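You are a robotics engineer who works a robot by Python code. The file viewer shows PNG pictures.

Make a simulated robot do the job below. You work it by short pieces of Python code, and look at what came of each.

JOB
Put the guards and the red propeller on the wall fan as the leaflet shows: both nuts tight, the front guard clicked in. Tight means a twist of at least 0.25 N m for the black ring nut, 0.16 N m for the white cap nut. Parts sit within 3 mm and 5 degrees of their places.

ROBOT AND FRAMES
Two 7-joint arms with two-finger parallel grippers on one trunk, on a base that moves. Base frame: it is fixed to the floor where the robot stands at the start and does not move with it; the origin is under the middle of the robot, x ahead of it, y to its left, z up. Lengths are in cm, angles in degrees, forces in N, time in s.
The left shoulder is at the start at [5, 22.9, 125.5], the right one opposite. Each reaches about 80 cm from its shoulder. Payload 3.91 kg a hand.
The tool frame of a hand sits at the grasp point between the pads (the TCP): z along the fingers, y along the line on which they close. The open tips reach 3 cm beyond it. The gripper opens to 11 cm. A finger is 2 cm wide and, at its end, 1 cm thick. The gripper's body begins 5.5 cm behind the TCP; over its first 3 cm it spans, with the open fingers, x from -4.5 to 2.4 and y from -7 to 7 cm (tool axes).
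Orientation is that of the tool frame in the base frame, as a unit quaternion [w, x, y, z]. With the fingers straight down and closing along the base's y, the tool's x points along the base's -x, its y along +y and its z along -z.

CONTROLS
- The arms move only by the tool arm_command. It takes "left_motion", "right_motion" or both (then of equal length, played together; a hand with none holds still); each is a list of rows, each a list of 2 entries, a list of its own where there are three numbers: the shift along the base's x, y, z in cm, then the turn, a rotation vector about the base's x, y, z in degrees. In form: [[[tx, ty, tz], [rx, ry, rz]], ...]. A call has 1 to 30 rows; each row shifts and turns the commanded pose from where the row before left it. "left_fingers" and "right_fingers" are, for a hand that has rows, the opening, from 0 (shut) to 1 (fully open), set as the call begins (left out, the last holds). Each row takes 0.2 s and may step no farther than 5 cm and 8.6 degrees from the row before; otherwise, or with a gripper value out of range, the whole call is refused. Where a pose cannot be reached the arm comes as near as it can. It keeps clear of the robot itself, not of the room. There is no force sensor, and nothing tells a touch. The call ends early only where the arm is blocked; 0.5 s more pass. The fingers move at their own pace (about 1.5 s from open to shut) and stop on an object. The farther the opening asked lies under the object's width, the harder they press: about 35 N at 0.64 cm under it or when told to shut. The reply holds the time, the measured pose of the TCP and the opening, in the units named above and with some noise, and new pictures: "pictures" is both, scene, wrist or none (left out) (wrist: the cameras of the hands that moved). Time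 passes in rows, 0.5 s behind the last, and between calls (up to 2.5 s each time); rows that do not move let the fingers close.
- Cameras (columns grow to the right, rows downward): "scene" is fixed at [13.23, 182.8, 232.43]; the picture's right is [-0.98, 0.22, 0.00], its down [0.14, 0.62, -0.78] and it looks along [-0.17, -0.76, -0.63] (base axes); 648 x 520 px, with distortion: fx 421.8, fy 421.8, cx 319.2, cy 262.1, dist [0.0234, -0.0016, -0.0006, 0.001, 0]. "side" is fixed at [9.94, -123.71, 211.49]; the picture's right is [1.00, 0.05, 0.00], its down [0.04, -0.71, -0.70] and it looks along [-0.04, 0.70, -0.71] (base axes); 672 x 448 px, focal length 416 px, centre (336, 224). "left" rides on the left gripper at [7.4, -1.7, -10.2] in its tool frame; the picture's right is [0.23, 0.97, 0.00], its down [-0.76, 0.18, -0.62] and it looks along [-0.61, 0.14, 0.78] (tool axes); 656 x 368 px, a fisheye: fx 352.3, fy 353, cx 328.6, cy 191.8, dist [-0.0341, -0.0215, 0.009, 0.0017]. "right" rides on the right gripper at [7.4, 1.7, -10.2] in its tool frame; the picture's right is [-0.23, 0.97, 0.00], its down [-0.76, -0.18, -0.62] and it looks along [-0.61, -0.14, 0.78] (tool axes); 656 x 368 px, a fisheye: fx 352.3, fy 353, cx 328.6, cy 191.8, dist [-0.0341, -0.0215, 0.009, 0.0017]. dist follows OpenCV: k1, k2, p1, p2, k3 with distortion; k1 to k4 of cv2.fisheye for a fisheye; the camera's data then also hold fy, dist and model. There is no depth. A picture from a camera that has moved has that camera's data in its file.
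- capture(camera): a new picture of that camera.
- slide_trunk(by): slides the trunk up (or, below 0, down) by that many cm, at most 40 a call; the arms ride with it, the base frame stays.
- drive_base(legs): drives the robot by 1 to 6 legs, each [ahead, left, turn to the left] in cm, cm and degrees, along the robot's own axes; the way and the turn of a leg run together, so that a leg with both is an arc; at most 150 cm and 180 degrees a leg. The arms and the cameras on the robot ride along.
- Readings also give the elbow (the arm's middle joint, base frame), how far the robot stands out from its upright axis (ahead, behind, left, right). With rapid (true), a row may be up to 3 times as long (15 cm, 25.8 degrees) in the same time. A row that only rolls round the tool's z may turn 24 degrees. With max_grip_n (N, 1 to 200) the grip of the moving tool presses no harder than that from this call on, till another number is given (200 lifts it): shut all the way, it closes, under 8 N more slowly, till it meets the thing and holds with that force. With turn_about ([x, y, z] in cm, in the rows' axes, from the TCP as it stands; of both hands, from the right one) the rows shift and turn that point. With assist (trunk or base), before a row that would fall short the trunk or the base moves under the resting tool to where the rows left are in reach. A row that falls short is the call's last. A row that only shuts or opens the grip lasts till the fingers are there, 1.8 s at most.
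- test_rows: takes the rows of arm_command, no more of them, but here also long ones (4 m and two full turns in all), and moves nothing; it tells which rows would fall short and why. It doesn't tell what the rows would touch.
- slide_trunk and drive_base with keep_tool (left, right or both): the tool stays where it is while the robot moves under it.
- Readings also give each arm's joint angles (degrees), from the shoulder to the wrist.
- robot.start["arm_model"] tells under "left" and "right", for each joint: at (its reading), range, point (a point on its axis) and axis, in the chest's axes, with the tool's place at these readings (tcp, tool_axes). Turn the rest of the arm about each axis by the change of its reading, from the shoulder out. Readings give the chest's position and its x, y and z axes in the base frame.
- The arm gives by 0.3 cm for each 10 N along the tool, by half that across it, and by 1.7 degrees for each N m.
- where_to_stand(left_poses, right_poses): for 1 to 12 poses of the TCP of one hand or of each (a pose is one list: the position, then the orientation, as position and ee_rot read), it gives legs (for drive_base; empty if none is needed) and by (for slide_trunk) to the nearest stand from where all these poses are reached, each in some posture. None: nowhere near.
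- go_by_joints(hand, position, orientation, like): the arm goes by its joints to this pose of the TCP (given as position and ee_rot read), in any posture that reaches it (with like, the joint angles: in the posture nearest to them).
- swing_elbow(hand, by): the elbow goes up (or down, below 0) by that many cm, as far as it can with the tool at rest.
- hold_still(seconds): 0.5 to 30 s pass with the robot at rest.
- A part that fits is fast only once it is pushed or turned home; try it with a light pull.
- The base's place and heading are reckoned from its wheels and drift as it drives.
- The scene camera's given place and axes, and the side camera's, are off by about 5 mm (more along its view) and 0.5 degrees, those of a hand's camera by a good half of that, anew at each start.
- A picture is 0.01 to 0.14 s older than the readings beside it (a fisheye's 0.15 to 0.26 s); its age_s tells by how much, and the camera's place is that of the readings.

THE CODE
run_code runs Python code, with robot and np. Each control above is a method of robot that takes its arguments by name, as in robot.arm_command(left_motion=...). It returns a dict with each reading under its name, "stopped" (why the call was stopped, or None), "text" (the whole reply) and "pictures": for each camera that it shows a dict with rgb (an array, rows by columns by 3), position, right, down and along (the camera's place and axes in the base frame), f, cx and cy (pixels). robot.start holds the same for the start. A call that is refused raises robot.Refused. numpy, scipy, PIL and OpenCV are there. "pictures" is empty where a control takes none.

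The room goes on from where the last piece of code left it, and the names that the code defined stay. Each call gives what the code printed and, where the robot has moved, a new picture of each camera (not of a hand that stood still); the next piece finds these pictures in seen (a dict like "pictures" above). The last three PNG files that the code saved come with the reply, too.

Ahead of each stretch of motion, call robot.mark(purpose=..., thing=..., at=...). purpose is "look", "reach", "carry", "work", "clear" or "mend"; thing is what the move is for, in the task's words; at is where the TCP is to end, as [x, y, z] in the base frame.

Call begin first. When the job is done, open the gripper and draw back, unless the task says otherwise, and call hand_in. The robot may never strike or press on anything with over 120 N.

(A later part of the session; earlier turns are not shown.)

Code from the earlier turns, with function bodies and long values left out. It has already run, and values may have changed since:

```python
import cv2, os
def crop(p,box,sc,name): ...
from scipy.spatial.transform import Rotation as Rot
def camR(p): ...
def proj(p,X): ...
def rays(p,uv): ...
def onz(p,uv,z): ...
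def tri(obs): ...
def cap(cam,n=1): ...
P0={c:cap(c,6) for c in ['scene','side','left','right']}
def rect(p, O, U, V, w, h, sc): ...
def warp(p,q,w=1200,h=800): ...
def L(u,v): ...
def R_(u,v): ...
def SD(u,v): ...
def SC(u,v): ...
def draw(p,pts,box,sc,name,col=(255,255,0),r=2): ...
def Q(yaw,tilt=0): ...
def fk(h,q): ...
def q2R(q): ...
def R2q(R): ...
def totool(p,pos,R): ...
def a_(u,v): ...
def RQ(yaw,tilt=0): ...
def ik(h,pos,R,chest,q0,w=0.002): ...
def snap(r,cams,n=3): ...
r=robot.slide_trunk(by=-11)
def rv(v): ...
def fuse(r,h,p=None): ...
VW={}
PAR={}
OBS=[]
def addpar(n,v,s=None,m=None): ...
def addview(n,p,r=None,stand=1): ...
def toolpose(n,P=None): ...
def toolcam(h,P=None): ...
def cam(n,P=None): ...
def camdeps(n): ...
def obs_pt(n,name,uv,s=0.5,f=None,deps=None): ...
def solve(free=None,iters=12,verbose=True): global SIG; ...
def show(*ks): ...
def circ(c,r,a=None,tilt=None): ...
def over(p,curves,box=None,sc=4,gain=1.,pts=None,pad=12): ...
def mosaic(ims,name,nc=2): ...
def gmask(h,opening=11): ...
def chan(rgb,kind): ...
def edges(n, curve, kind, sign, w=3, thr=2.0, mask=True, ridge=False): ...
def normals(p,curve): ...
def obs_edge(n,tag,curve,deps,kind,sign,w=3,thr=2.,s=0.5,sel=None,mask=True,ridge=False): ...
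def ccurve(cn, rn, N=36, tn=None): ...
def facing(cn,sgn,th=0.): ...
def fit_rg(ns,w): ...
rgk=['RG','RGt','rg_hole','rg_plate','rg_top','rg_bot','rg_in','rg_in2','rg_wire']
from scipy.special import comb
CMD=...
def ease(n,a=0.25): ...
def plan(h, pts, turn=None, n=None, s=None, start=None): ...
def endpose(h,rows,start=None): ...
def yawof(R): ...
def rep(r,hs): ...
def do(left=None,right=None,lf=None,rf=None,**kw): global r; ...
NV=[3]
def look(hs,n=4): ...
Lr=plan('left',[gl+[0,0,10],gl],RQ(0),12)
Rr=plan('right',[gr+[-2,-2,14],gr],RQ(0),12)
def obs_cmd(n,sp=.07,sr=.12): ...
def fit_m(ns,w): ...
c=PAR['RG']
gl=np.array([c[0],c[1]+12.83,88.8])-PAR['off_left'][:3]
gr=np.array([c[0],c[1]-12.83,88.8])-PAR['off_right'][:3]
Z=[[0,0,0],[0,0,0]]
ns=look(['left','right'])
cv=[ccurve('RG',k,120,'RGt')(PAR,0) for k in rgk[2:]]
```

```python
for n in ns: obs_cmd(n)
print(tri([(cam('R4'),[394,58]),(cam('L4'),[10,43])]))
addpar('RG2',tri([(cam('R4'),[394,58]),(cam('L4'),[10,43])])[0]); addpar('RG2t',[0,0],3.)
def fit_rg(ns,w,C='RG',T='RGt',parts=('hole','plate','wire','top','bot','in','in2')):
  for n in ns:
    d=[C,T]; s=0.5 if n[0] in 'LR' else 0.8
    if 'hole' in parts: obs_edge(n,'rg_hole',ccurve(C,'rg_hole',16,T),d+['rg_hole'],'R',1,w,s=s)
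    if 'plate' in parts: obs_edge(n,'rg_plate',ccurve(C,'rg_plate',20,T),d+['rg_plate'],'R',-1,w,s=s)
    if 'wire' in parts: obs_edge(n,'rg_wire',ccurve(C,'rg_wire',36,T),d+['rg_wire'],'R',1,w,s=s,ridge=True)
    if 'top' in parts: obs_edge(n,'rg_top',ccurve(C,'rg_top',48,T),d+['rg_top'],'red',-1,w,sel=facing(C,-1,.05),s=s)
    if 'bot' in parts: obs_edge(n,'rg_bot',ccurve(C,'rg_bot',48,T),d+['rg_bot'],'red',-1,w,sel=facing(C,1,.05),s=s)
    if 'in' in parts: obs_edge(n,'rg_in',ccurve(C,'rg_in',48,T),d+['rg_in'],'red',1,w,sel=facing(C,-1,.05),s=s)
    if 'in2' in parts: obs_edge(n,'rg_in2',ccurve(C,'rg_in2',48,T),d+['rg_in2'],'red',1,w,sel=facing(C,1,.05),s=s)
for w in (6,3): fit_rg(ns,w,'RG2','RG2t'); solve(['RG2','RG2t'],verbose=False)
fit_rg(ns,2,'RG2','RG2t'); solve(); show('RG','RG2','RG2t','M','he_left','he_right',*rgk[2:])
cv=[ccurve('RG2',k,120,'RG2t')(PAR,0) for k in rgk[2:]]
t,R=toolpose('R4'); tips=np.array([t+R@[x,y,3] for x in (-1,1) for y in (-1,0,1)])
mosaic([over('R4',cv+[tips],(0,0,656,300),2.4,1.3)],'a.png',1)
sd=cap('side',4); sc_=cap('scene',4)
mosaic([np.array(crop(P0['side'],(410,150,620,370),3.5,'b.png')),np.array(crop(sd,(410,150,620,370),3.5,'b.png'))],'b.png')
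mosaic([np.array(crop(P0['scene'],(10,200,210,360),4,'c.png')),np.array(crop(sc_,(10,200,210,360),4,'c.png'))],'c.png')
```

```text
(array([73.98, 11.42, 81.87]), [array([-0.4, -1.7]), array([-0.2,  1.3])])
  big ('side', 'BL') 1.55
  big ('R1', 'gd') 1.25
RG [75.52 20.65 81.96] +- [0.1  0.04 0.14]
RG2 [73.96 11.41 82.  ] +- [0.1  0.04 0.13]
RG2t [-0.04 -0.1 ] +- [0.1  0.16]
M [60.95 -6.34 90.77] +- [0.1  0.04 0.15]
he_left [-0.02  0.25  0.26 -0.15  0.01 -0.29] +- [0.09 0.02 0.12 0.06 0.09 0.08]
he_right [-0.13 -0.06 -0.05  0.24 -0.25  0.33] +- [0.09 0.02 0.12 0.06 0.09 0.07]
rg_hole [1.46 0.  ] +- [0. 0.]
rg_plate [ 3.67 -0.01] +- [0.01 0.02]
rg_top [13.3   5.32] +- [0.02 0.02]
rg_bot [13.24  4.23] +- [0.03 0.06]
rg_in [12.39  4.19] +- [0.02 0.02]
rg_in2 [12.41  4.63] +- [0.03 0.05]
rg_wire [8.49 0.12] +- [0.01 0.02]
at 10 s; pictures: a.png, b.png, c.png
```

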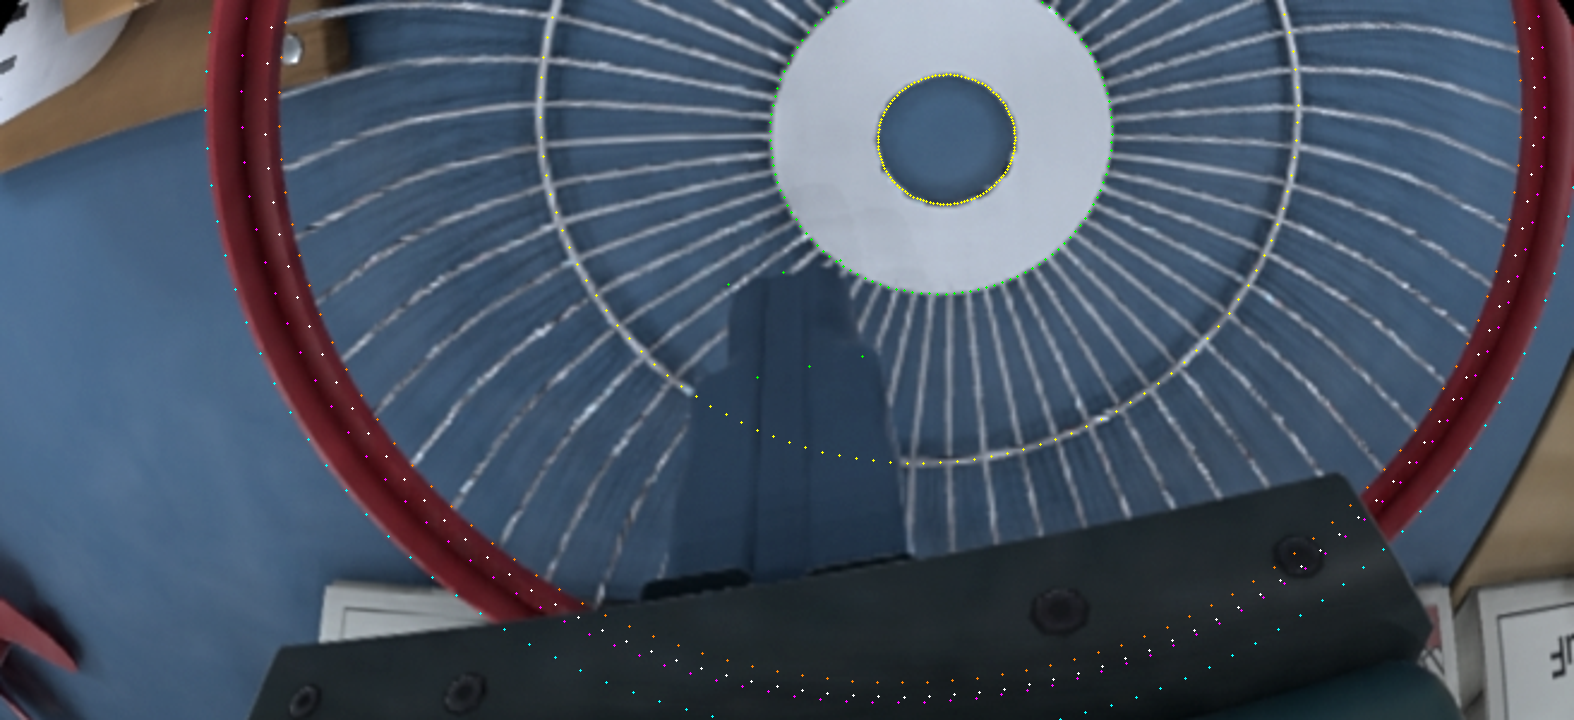

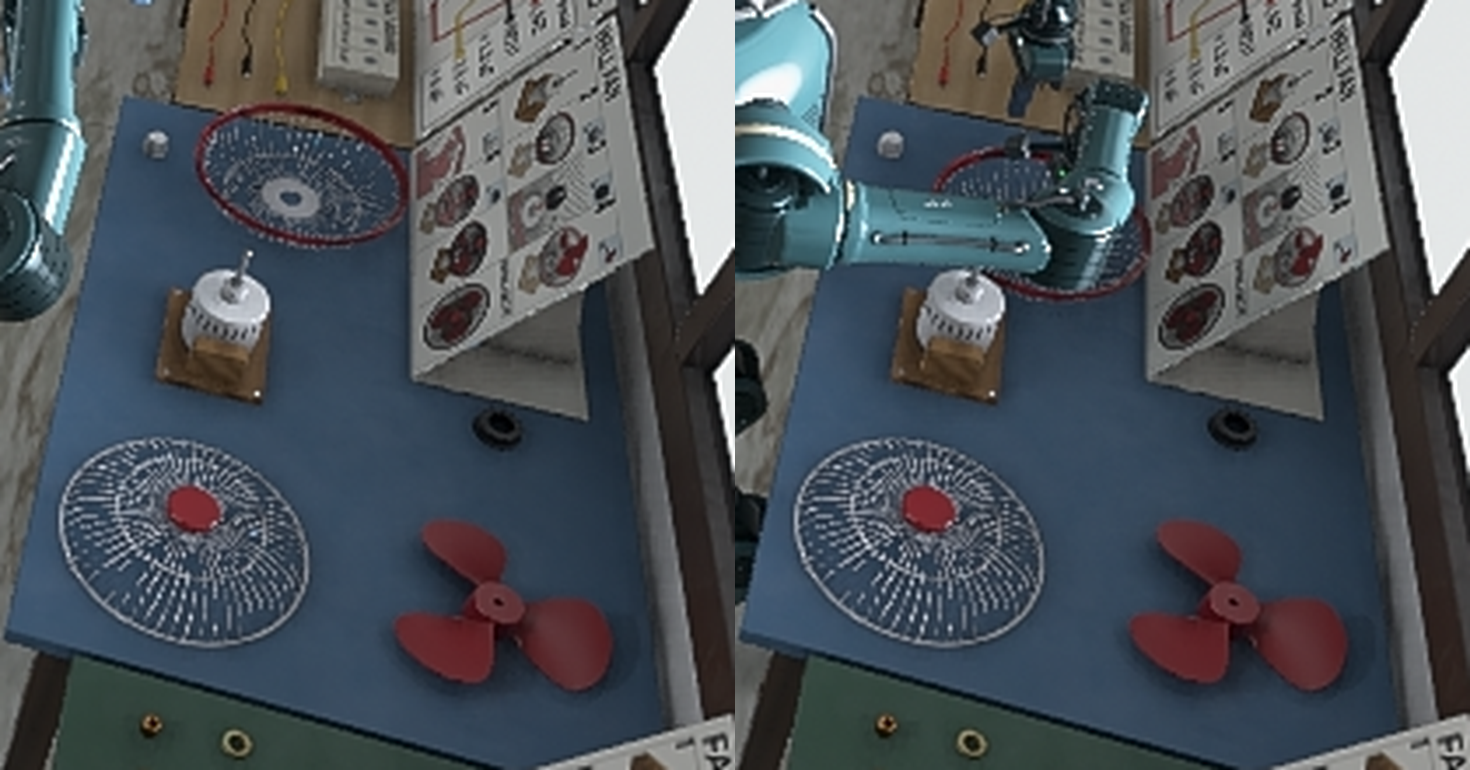

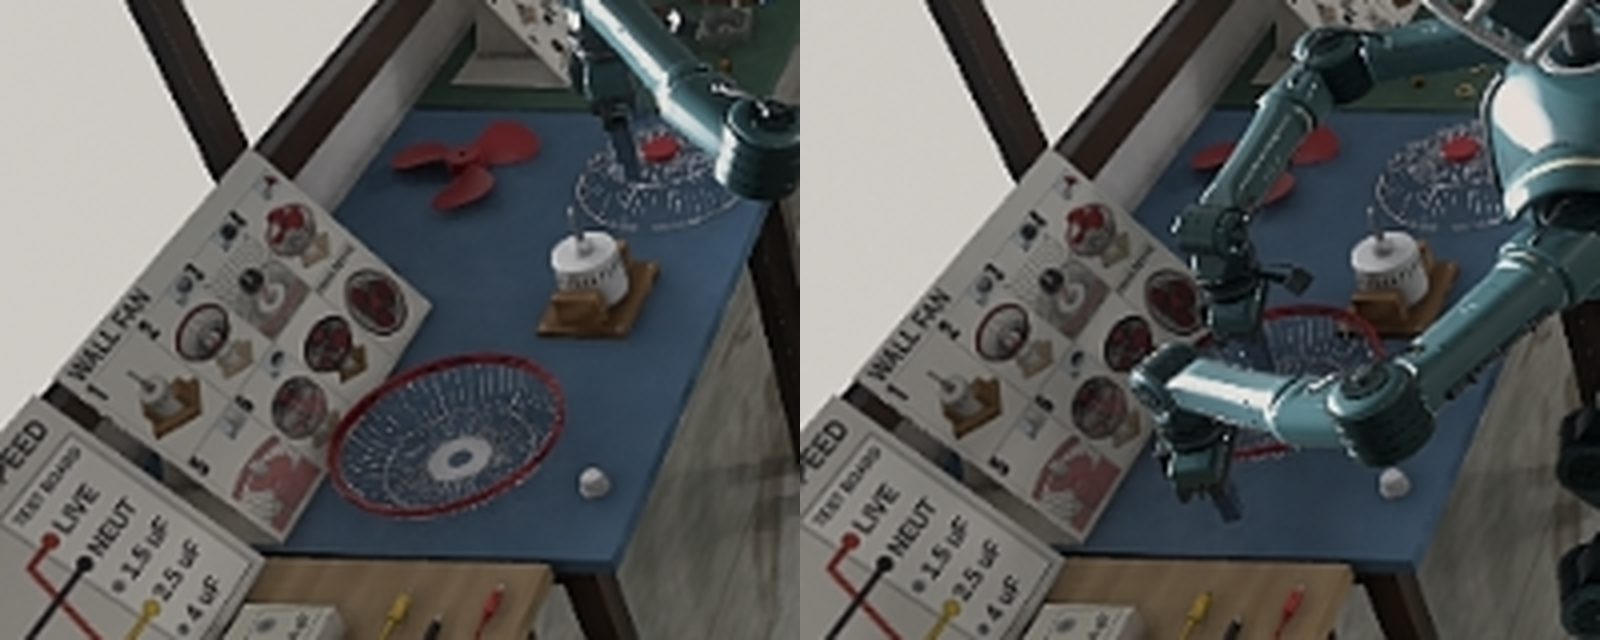

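```python
c=PAR['RG2']; oL=PAR['off_left'][:3]; oR=PAR['off_right'][:3]
robot.mark(purpose='mend',thing='rear guard',at=[c[0],c[1]+9.6,87.3])
tL=np.array([c[0],c[1]+10.9,90.9])-oL; tR=np.array([c[0],c[1]-10.9,90.9])-oR
pL,pR=CMD['left'][0],CMD['right'][0]
Lr=plan('left',[pL+[0,0,4.5],pL+[0,-2,5],tL+[0,1,2.5],tL],None,9); Rr=plan('right',[pR+[0,0,4.5],pR+[0,-1,5],tR+[0,0,2.5],tR],None,9)
print(np.cumsum([x[0] for x in Lr],0)+pL); print(np.cumsum([x[0] for x in Rr],0)+pR)
eL=endpose('left',Lr); eR=endpose('right',Rr)
Ld=plan('left',[tL-[0,0,3.6]],None,4,start=eL); Rd=plan('right',[tR-[0,0,3.6]],None,4,start=eR)
print(robot.test_rows(left_motion=Lr+Ld+[[[0,-1.3,0],[0,0,0]]],right_motion=Rr+Rd+[[[0,1.3,0],[0,0,0]]])['text'])
```

```text
[[75.54 33.44 89.41]
 [75.53 33.2  90.84]
 [75.39 31.92 92.45]
 [75.12 29.93 93.04]
 [74.79 27.84 93.09]
 [74.46 25.78 92.8 ]
 [74.15 23.79 92.18]
 [73.98 22.59 91.38]
 [73.95 22.27 90.89]]
[[75.48  7.81 89.26]
 [75.48  7.74 90.4 ]
 [75.41  7.24 91.97]
 [75.17  5.96 92.93]
 [74.83  4.36 93.13]
 [74.47  2.77 92.89]
 [74.13  1.3  92.25]
 [73.96  0.58 91.4 ]
 [73.93  0.49 90.95]]
every row is in reach
at 10 s; pictures: scene, side
```

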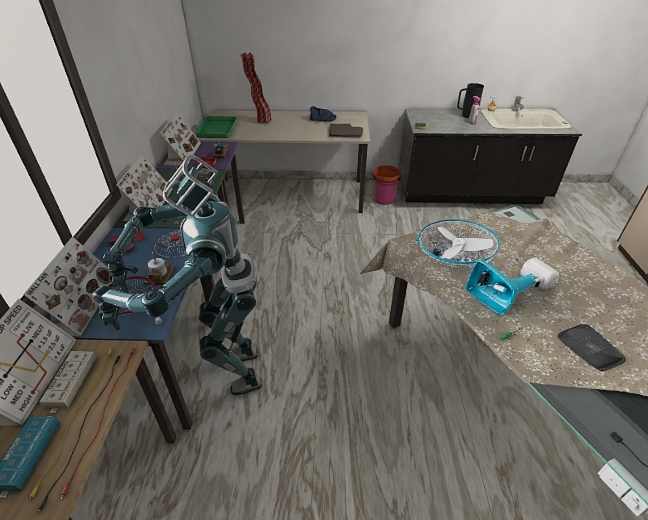

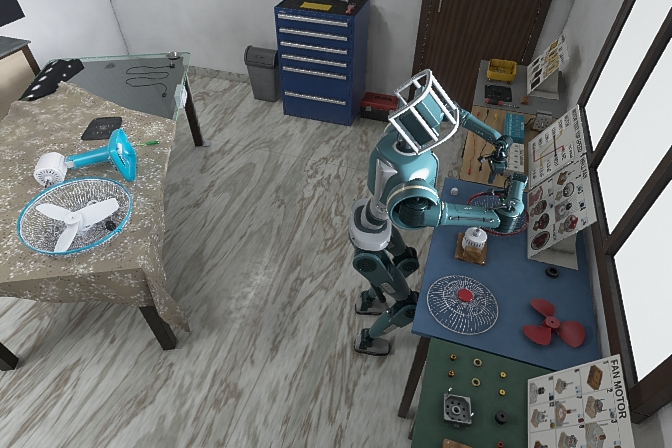

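```python
do(Lr+Ld,Rr+Rd,6.5,6.5)
ns=look(['left','right'])
cv=[ccurve('RG2',k,120,'RG2t')(PAR,0) for k in rgk[2:]]
mosaic([over(ns[0],cv,(0,0,656,290),2.4,1.3),over(ns[1],cv,(0,0,656,290),2.4,1.3)],'a.png',1)
```

```text
left pos [74.12, 22.35, 87.43] cmd [73.95 22.27 87.29] d [0.17 0.08 0.14] drot [-0.   -0.    0.11] yaw 0.1 open 6.45 q [86.4, 40.4, -99.6, 96.2, -94.2, 78.4, -123.5] elbow [56.27, 45.86, 112.46]
right pos [73.94, 0.49, 87.25] cmd [73.93  0.49 87.35] d [ 0.01 -0.   -0.1 ] drot [0.   0.   0.23] yaw 0.2 open 6.52 q [86.3, 17.9, -99.6, 86.3, -92.9, 79.1, -111.0] elbow [61.75, -26.51, 112.11]
t 12.7 stopped None chest [26.45, 4.1, 114.47]
["left joints allow a turn about the tool's z of: [40.0, -290.0]", "right joints allow a turn about the tool's z of: [280.0, -60.0]"]
views ['L5', 'R5']
at 13 s; pictures: scene, right, left, side, a.png
```

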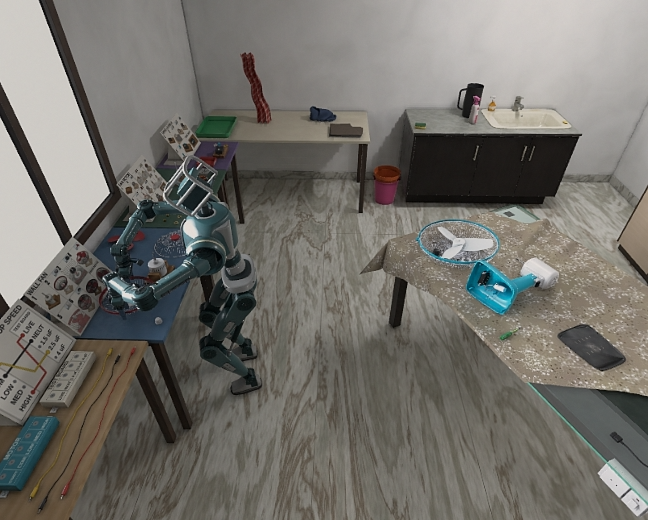

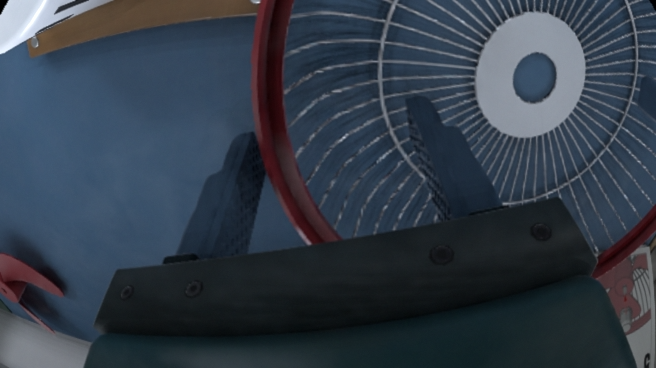

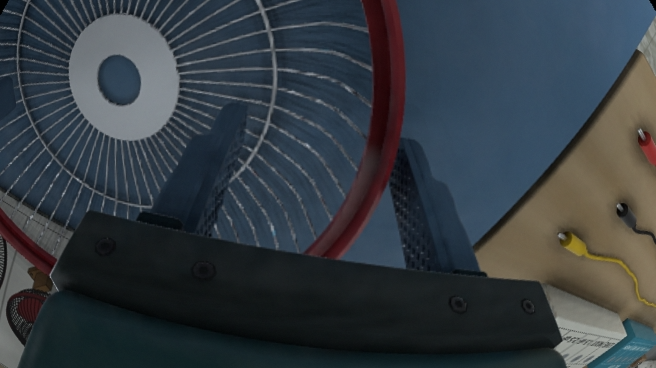

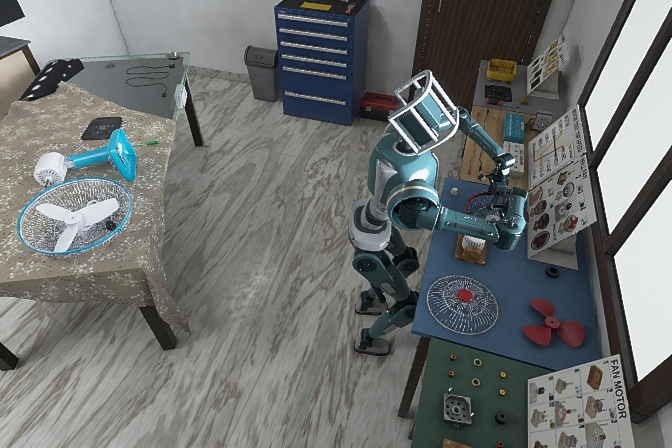

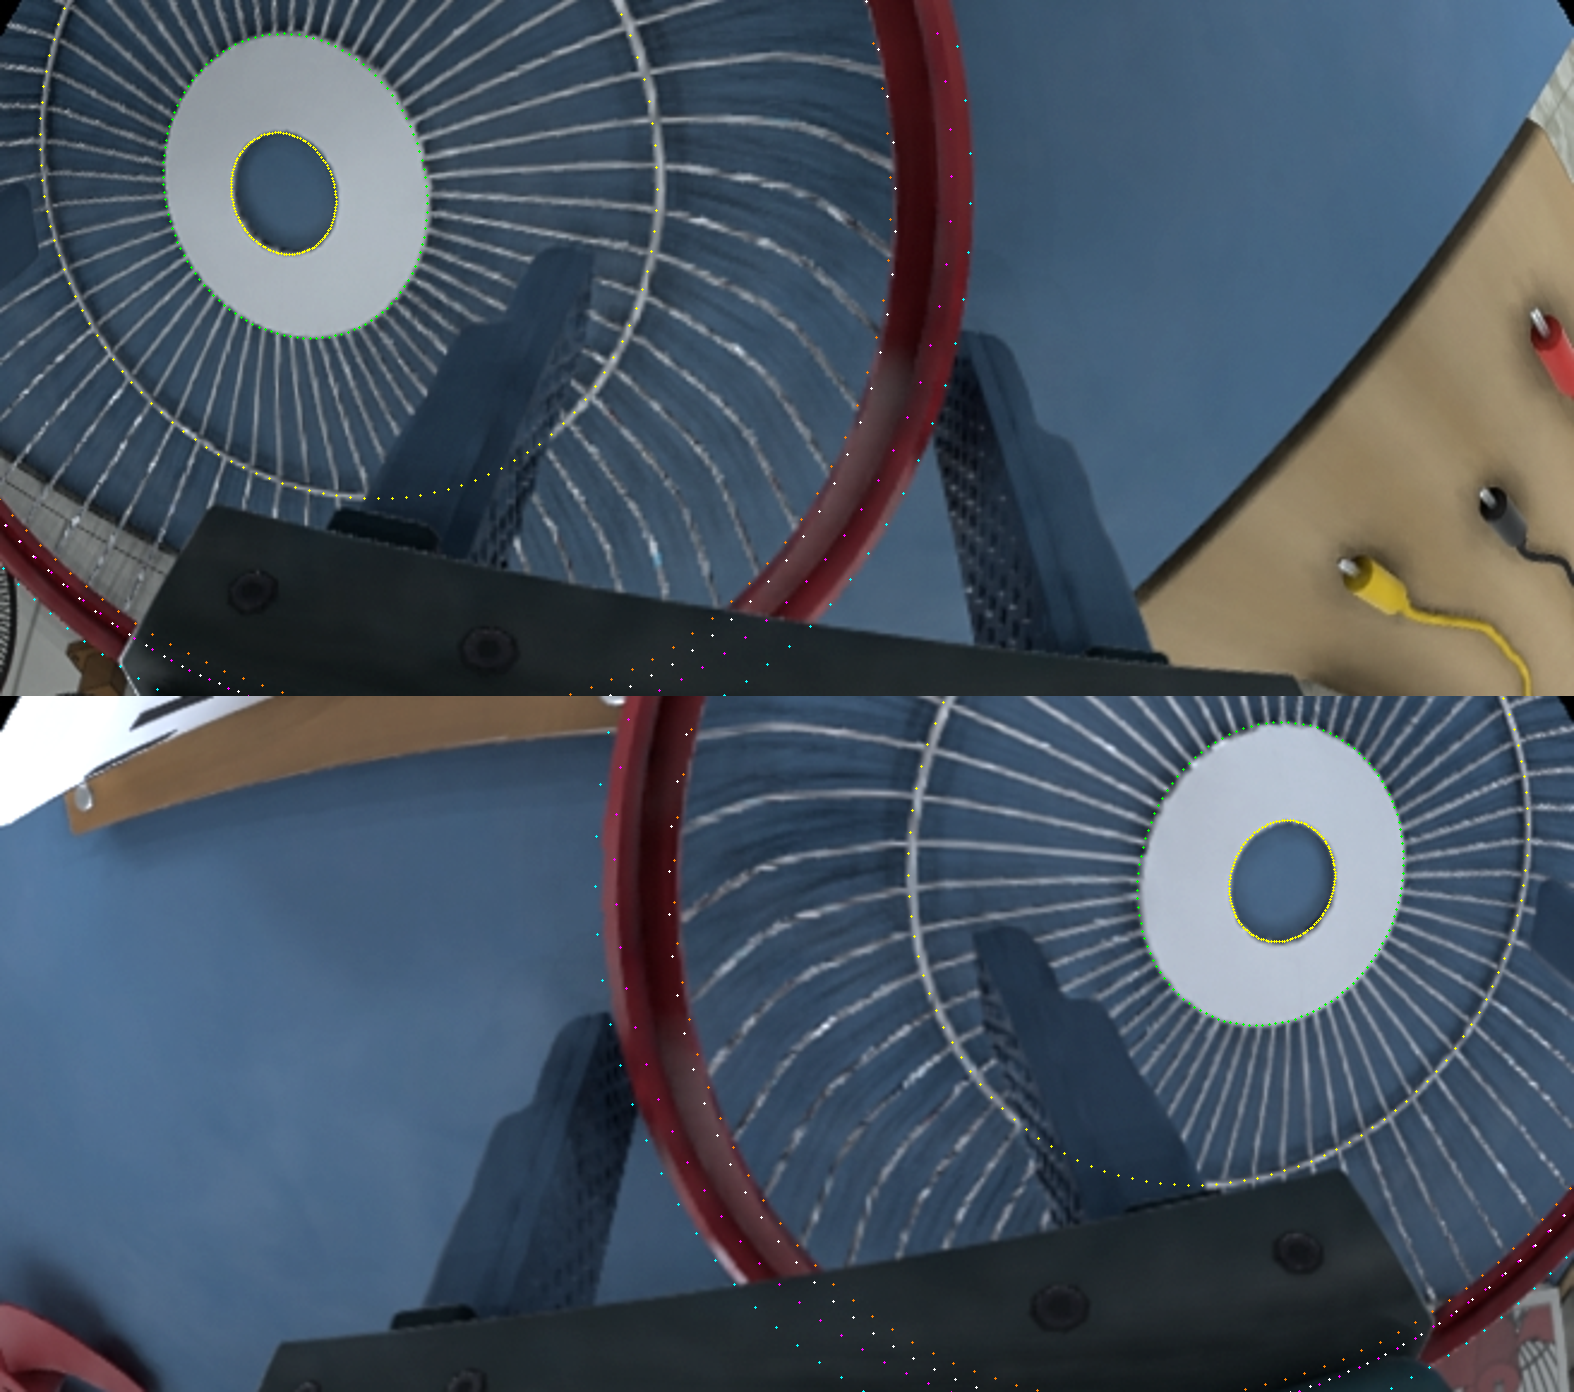

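```python
for n in ns: obs_cmd(n)
fit_rg(ns,3,'RG2','RG2t'); solve(); show('RG2','M','he_left','he_right','off_left','off_right')
robot.mark(purpose='reach',thing='rear guard',at=[c[0],c[1]+9.6,87.3])
do(plan('left',[CMD['left'][0]+[-0.04,-1.3,0]],None,4),plan('right',[CMD['right'][0]+[0.02,1.3,0]],None,4))
ns=look(['left','right'])
cv=[ccurve('RG2',k,120,'RG2t')(PAR,0) for k in rgk[2:]]
mosaic([over(ns[0],cv,(0,0,656,290),2.4,1.3),over(ns[1],cv,(0,0,656,290),2.4,1.3)],'a.png',1)
for n in ns: print(VW[n]['tcp'],VW[n]['tcp']-VW[n]['cmd'][0],VW[n]['fk'][0]-VW[n]['cmd'][0])
```

```text
big ('side', 'BL') 1.55
  big ('R1', 'gd') 1.25
RG2 [73.97 11.43 81.98] +- [0.09 0.03 0.13]
M [60.96 -6.33 90.77] +- [0.1  0.04 0.15]
he_left [-0.02  0.25  0.26 -0.16 -0.   -0.3 ] +- [0.09 0.02 0.12 0.06 0.09 0.07]
he_right [-0.13 -0.06 -0.04  0.24 -0.26  0.32] +- [0.08 0.02 0.12 0.05 0.09 0.07]
off_left [ 0.05  0.05  0.03  0.02 -0.03  0.13] +- [0.05 0.04 0.04 0.07 0.07 0.07]
off_right [ 0.04  0.   -0.05 -0.   -0.02  0.18] +- [0.04 0.04 0.04 0.07 0.07 0.07]
left pos [74.06, 21.33, 87.3] cmd [73.91 20.97 87.29] d [0.15 0.36 0.01] drot [ 0.46 -0.    0.46] yaw 0.5 open 6.59 q [86.0, 38.8, -99.6, 95.7, -94.6, 78.6, -122.1] elbow [56.64, 44.9, 112.65]
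right pos [73.99, 1.35, 87.29] cmd [73.95  1.79 87.35] d [ 0.04 -0.44 -0.06] drot [-0.46  0.   -0.11] yaw -0.1 open 6.69 q [86.4, 15.9, -100.3, 84.5, -92.6, 78.8, -110.6] elbow [61.56, -25.14, 112.36]
t 13.8 stopped None chest [26.43, 4.18, 114.61]
["left joints allow a turn about the tool's z of: [50.0, -290.0]", "right joints allow a turn about the tool's z of: [280.0, -60.0]"]
views ['L6', 'R6']
[74.01 21.37 87.3 ] [0.1  0.4  0.01] [ 0.18  0.58 -0.  ]
[74.07  1.34 87.31] [ 0.11 -0.46 -0.04] [ 0.1  -0.33 -0.08]
at 14 s; pictures: scene, right, left, side, a.png
```

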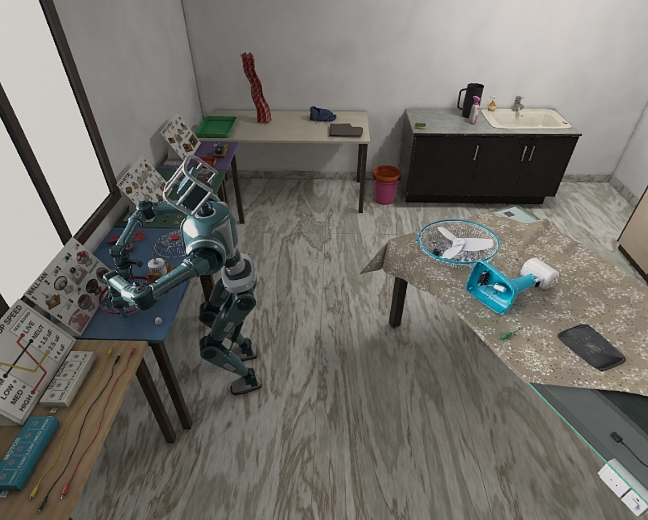

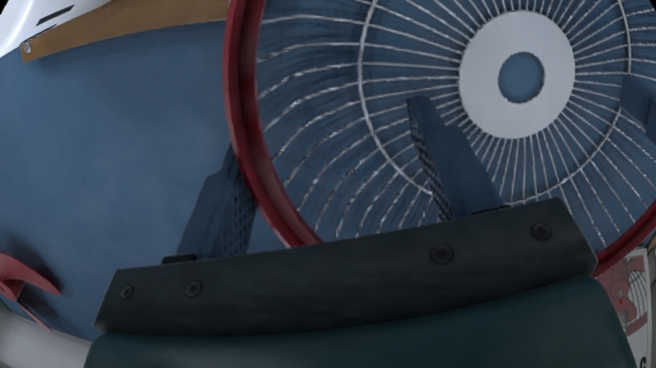

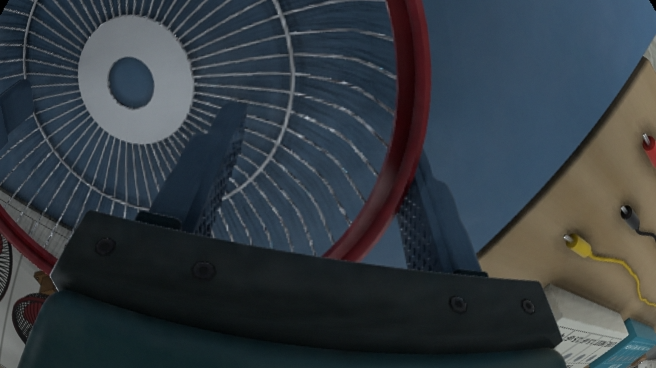

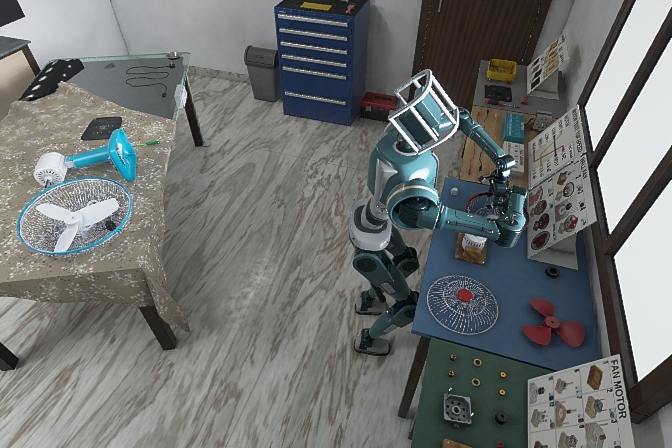

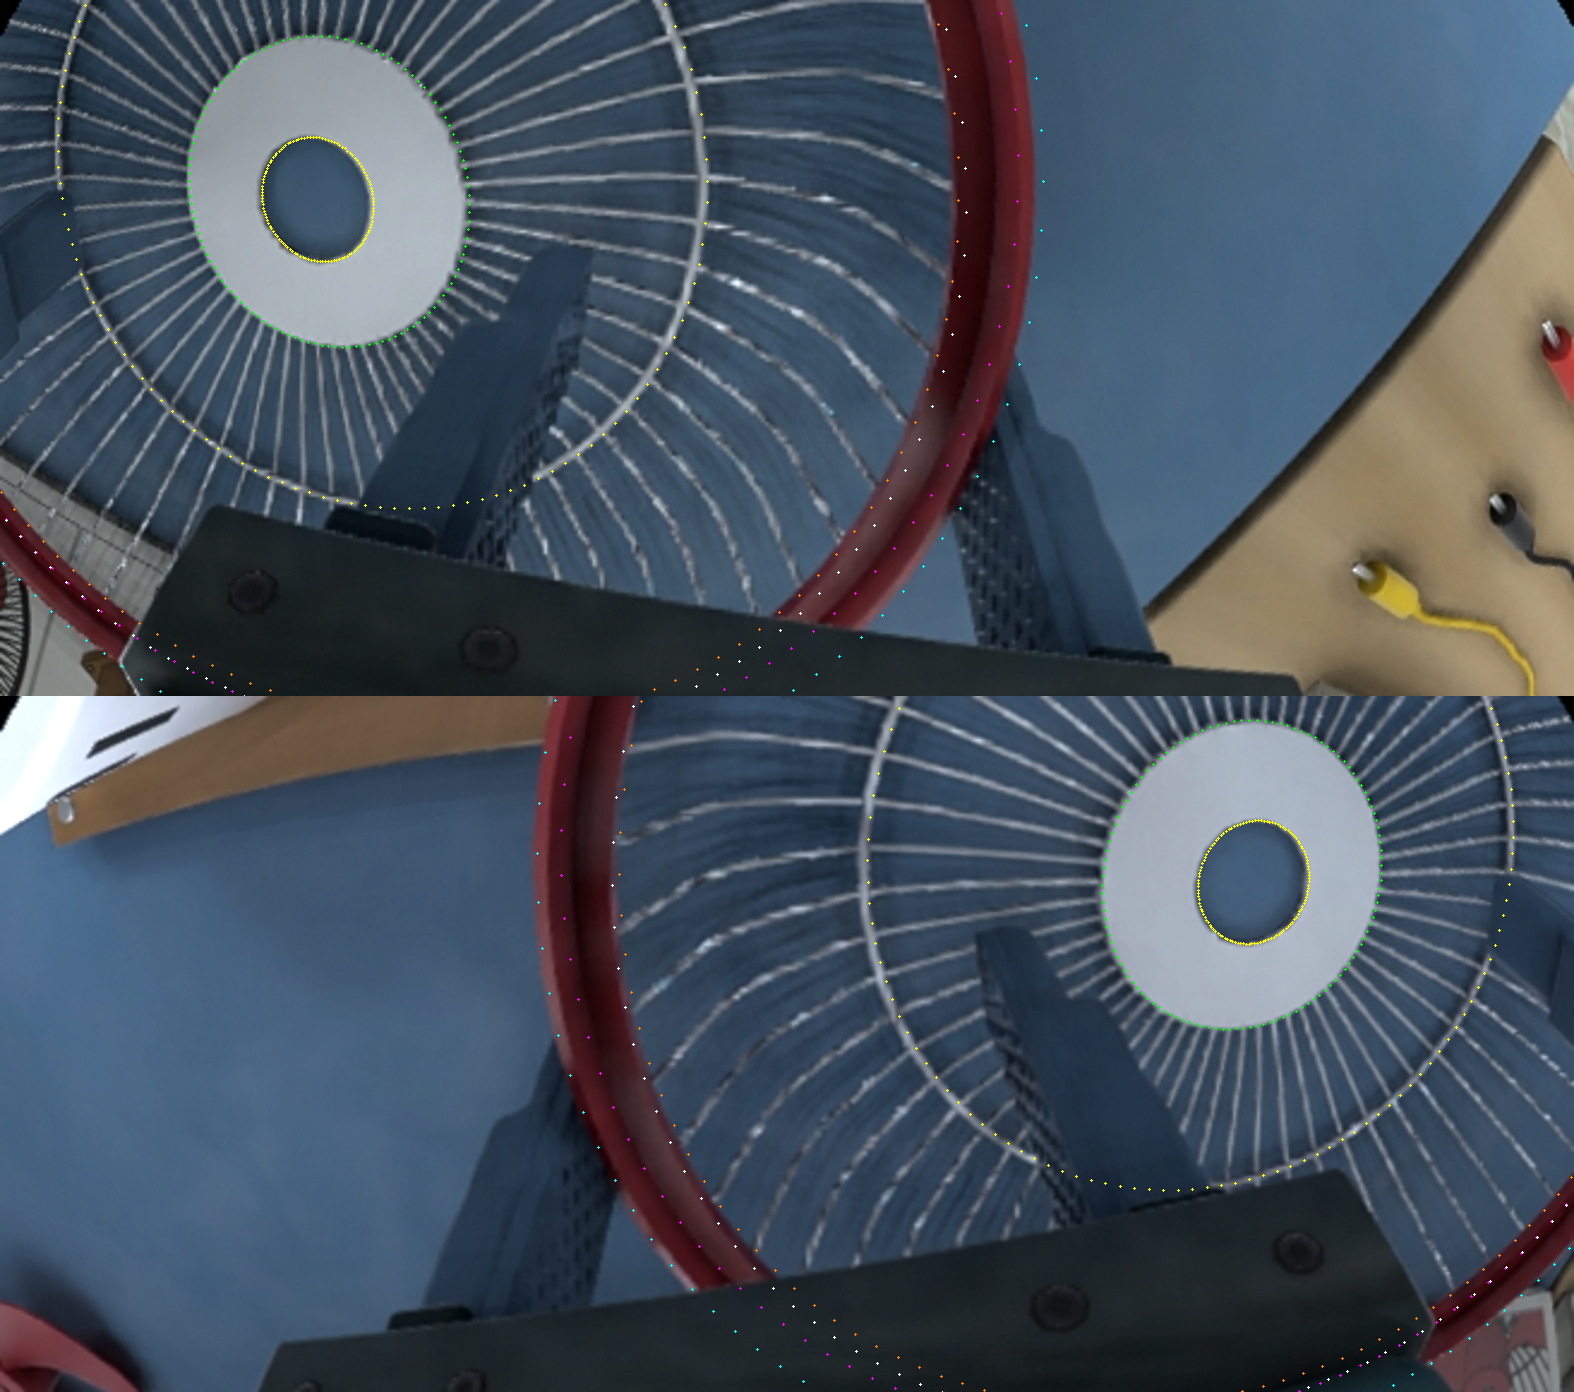

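```python
addpar('RG3',PAR['RG2']); addpar('RG3t',[0,0],3.)
fit_rg(ns,5,'RG3','RG3t'); solve(['RG3','RG3t','v_L6','v_R6'],verbose=False); fit_rg(ns,2,'RG3','RG3t'); solve(['RG3','RG3t','v_L6','v_R6']); show('RG3','RG3t')
M=PAR['M']
robot.mark(purpose='carry',thing='rear guard',at=[M[0],M[1]+9.6,96.3])
do(plan('left',[CMD['left'][0]+[0,0,5]],None,6),plan('right',[CMD['right'][0]+[0,0,5]],None,6))
ns=look(['left','right'])
def held_rg(ns,name,guess):
    addpar(name,guess); addpar(name+'t',[0,0],5.)
    for w in (7,4,2):
        fit_rg(ns,w,name,name+'t'); solve([name,name+'t']+(['v_'+n for n in ns] if w==2 else []),verbose=(w==2))
    show(name,name+'t')
    cv=[ccurve(name,k,120,name+'t')(PAR,0) for k in rgk[2:]]
    return cv
cv=held_rg(ns,'RG4',PAR['RG3']+[0,0,5])
mosaic([over(ns[0],cv,(0,0,656,290),2.4,1.3),over(ns[1],cv,(0,0,656,290),2.4,1.3)],'a.png',1)
```

```text
RG3 [73.97 11.34 81.96] +- [0.04 0.04 0.04]
RG3t [0.03 0.  ] +- [0.1 0.1]
left pos [74.23, 21.61, 92.35] cmd [73.91 20.97 92.29] d [0.32 0.64 0.06] drot [ 0.46 -0.    0.46] yaw 0.5 open 6.6 q [90.6, 39.9, -96.6, 97.5, -90.5, 84.1, -122.2] elbow [56.37, 45.4, 114.58]
right pos [74.06, 1.37, 92.06] cmd [73.95  1.79 92.35] d [ 0.11 -0.42 -0.29] drot [-0.46  0.   -0.11] yaw -0.1 open 6.7 q [90.7, 16.6, -97.2, 86.2, -89.0, 83.4, -110.3] elbow [61.54, -25.93, 114.62]
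t 15.3 stopped None chest [26.46, 4.19, 114.58]
["left joints allow a turn about the tool's z of: [50.0, -290.0]", "right joints allow a turn about the tool's z of: [280.0, -60.0]"]
views ['L7', 'R7']
RG4 [74.08 11.53 86.88] +- [0.04 0.04 0.05]
RG4t [ 0.6  -0.04] +- [0.11 0.11]
at 15 s; pictures: scene, right, left, side, a.png
```

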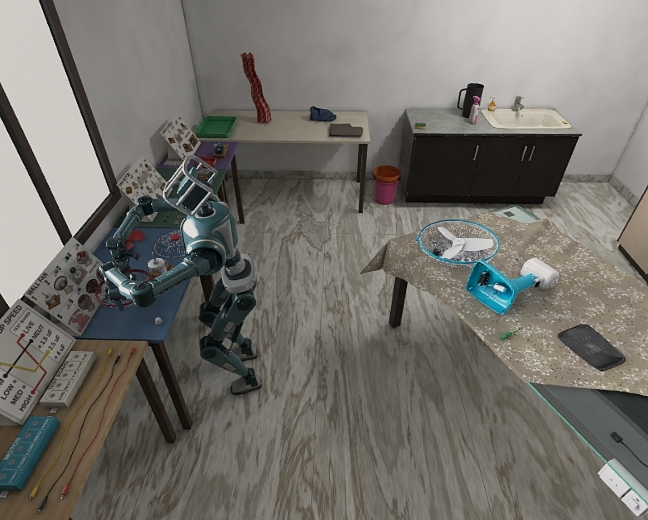

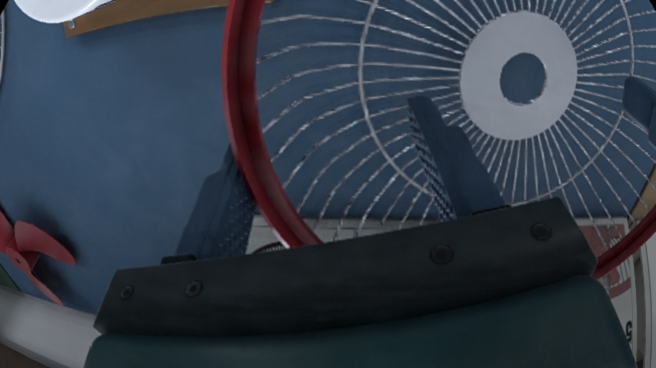

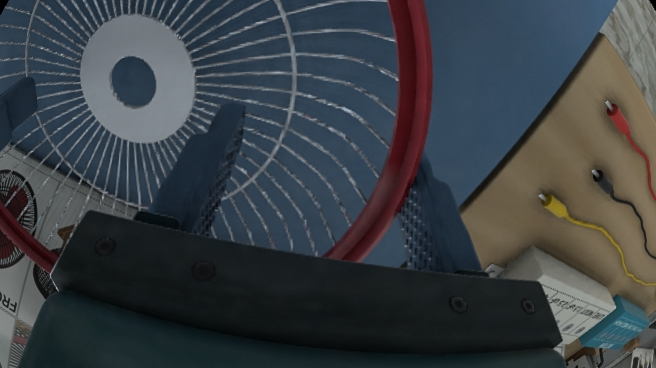

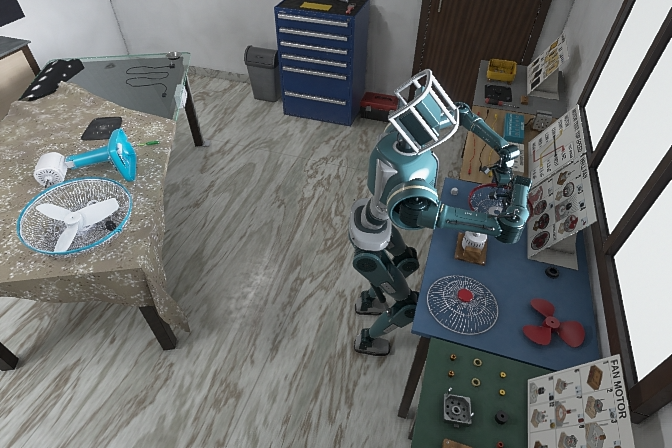

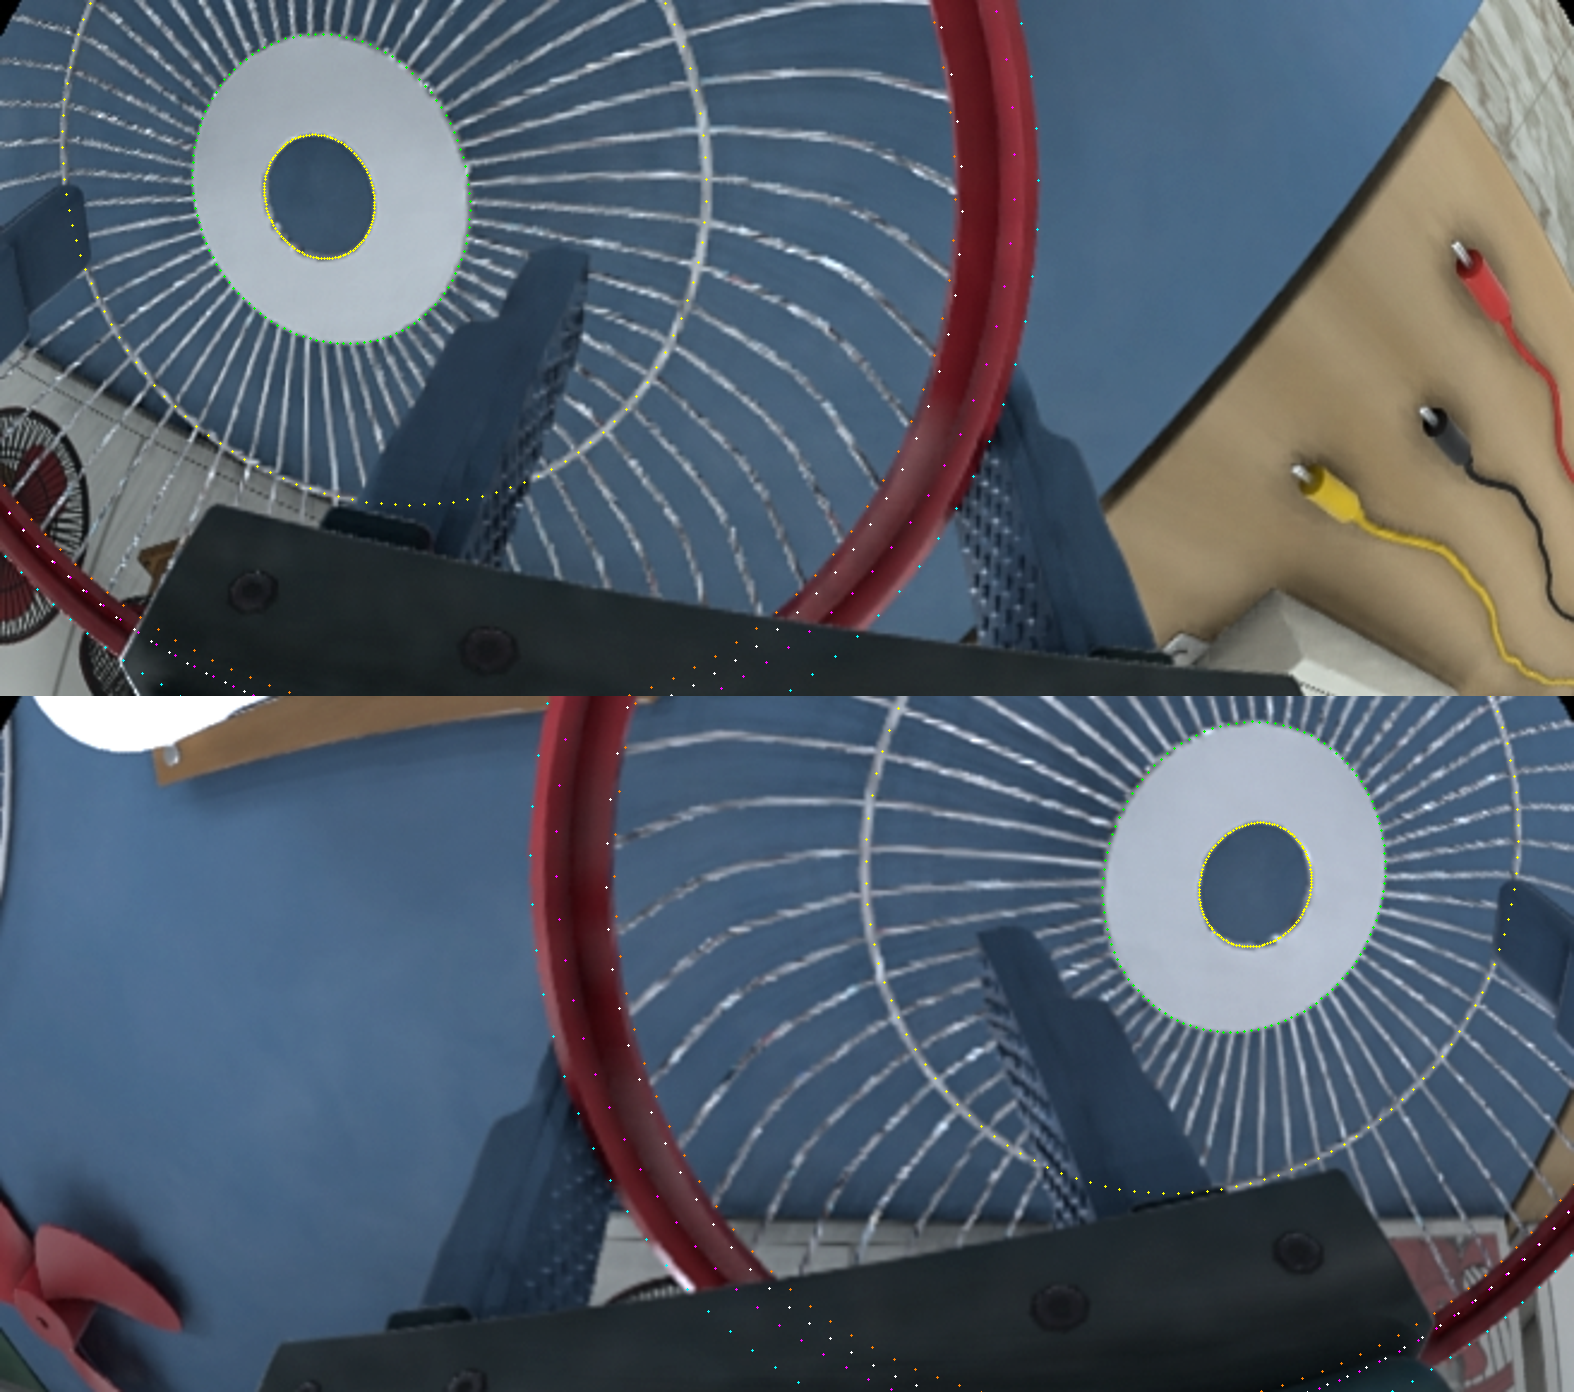

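```python
g0=PAR['RG4'].copy(); M=PAR['M']
D=np.array([M[0],M[1],99.7])-g0
ctrl=[np.array([0,0,12.]),np.array([0,0,15.5])+D*[.25,.25,0],D+[0,0,2.5],D]
Lr=plan('left',[CMD['left'][0]+x for x in ctrl],None,20); Rr=plan('right',[CMD['right'][0]+x for x in ctrl],None,20)
path=g0+np.cumsum([x[0] for x in Lr],0)
print(np.c_[path,np.hypot(path[:,0]-M[0],path[:,1]-M[1])])
t=robot.test_rows(left_motion=Lr,right_motion=Rr)['text']; print(t)
if t.startswith('every row'):
    do(Lr,Rr); ns=look(['left','right'])
    cv=held_rg(ns,'RG5',g0+D)
    cm=[circ(M,4.12),circ(M+[0,0,1.8],1.3,range(0,360,10)),circ([M[0],M[1],PAR['tip'][2]],.4,range(0,360,20))]
    mosaic([over(ns[0],cv+cm,(0,0,656,290),2.4,1.3),over(ns[1],cv+cm,(0,0,656,290),2.4,1.3)],'a.png',1)
```

```text
[[ 74.08  11.53  87.22  22.16]
 [ 74.07  11.51  87.94  22.14]
 [ 74.04  11.47  89.03  22.09]
 [ 73.94  11.34  90.5   21.92]
 [ 73.72  11.04  92.32  21.56]
 [ 73.32  10.49  94.24  20.87]
 [ 72.71   9.66  96.01  19.85]
 [ 71.9    8.56  97.52  18.48]
 [ 70.93   7.24  98.74  16.84]
 [ 69.85   5.77  99.66  15.02]
 [ 68.71   4.22 100.34  13.09]
 [ 67.53   2.62 100.81  11.1 ]
 [ 66.34   0.99 101.11   9.08]
 [ 65.13  -0.65 101.26   7.04]
 [ 63.92  -2.3  101.25   5.  ]
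 [ 62.83  -3.79 101.09   3.15]
 [ 61.97  -4.96 100.82   1.7 ]
 [ 61.36  -5.79 100.45   0.67]
 [ 61.02  -6.24 100.02   0.11]
 [ 60.96  -6.33  99.7    0.  ]]
every row is in reach
left pos [60.84, 3.59, 105.07] cmd [ 60.79   3.11 105.11] d [ 0.05  0.48 -0.04] drot [0.46 0.11 0.23] yaw 0.2 open 6.68 q [106.1, 15.7, -87.8, 108.5, -73.2, 91.7, -86.7] elbow [60.43, 33.43, 122.84]
right pos [60.77, -16.27, 105.12] cmd [ 60.83 -16.06 105.17] d [-0.06 -0.21 -0.05] drot [-0.46  0.   -0.11] yaw -0.1 open 6.74 q [105.6, 57.1, -86.9, 126.9, -73.5, 98.1, -108.6] elbow [49.4, -43.62, 119.62]
t 19.5 stopped None chest [26.4, 4.05, 114.38]
["left joints allow a turn about the tool's z of: [80.0, -310.0]", "right joints allow a turn about the tool's z of: [280.0, -60.0]"]
views ['L8', 'R8']
  big ('L8', 'rg_hole') 1.12
  big ('L8', 'rg_plate') 1.48
  big ('L8', 'rg_top') 2.18
RG5 [60.78 -6.3  99.76] +- [0.04 0.04 0.04]
RG5t [0.37 0.13] +- [0.11 0.12]
at 20 s; pictures: scene, right, left, side, a.png
```

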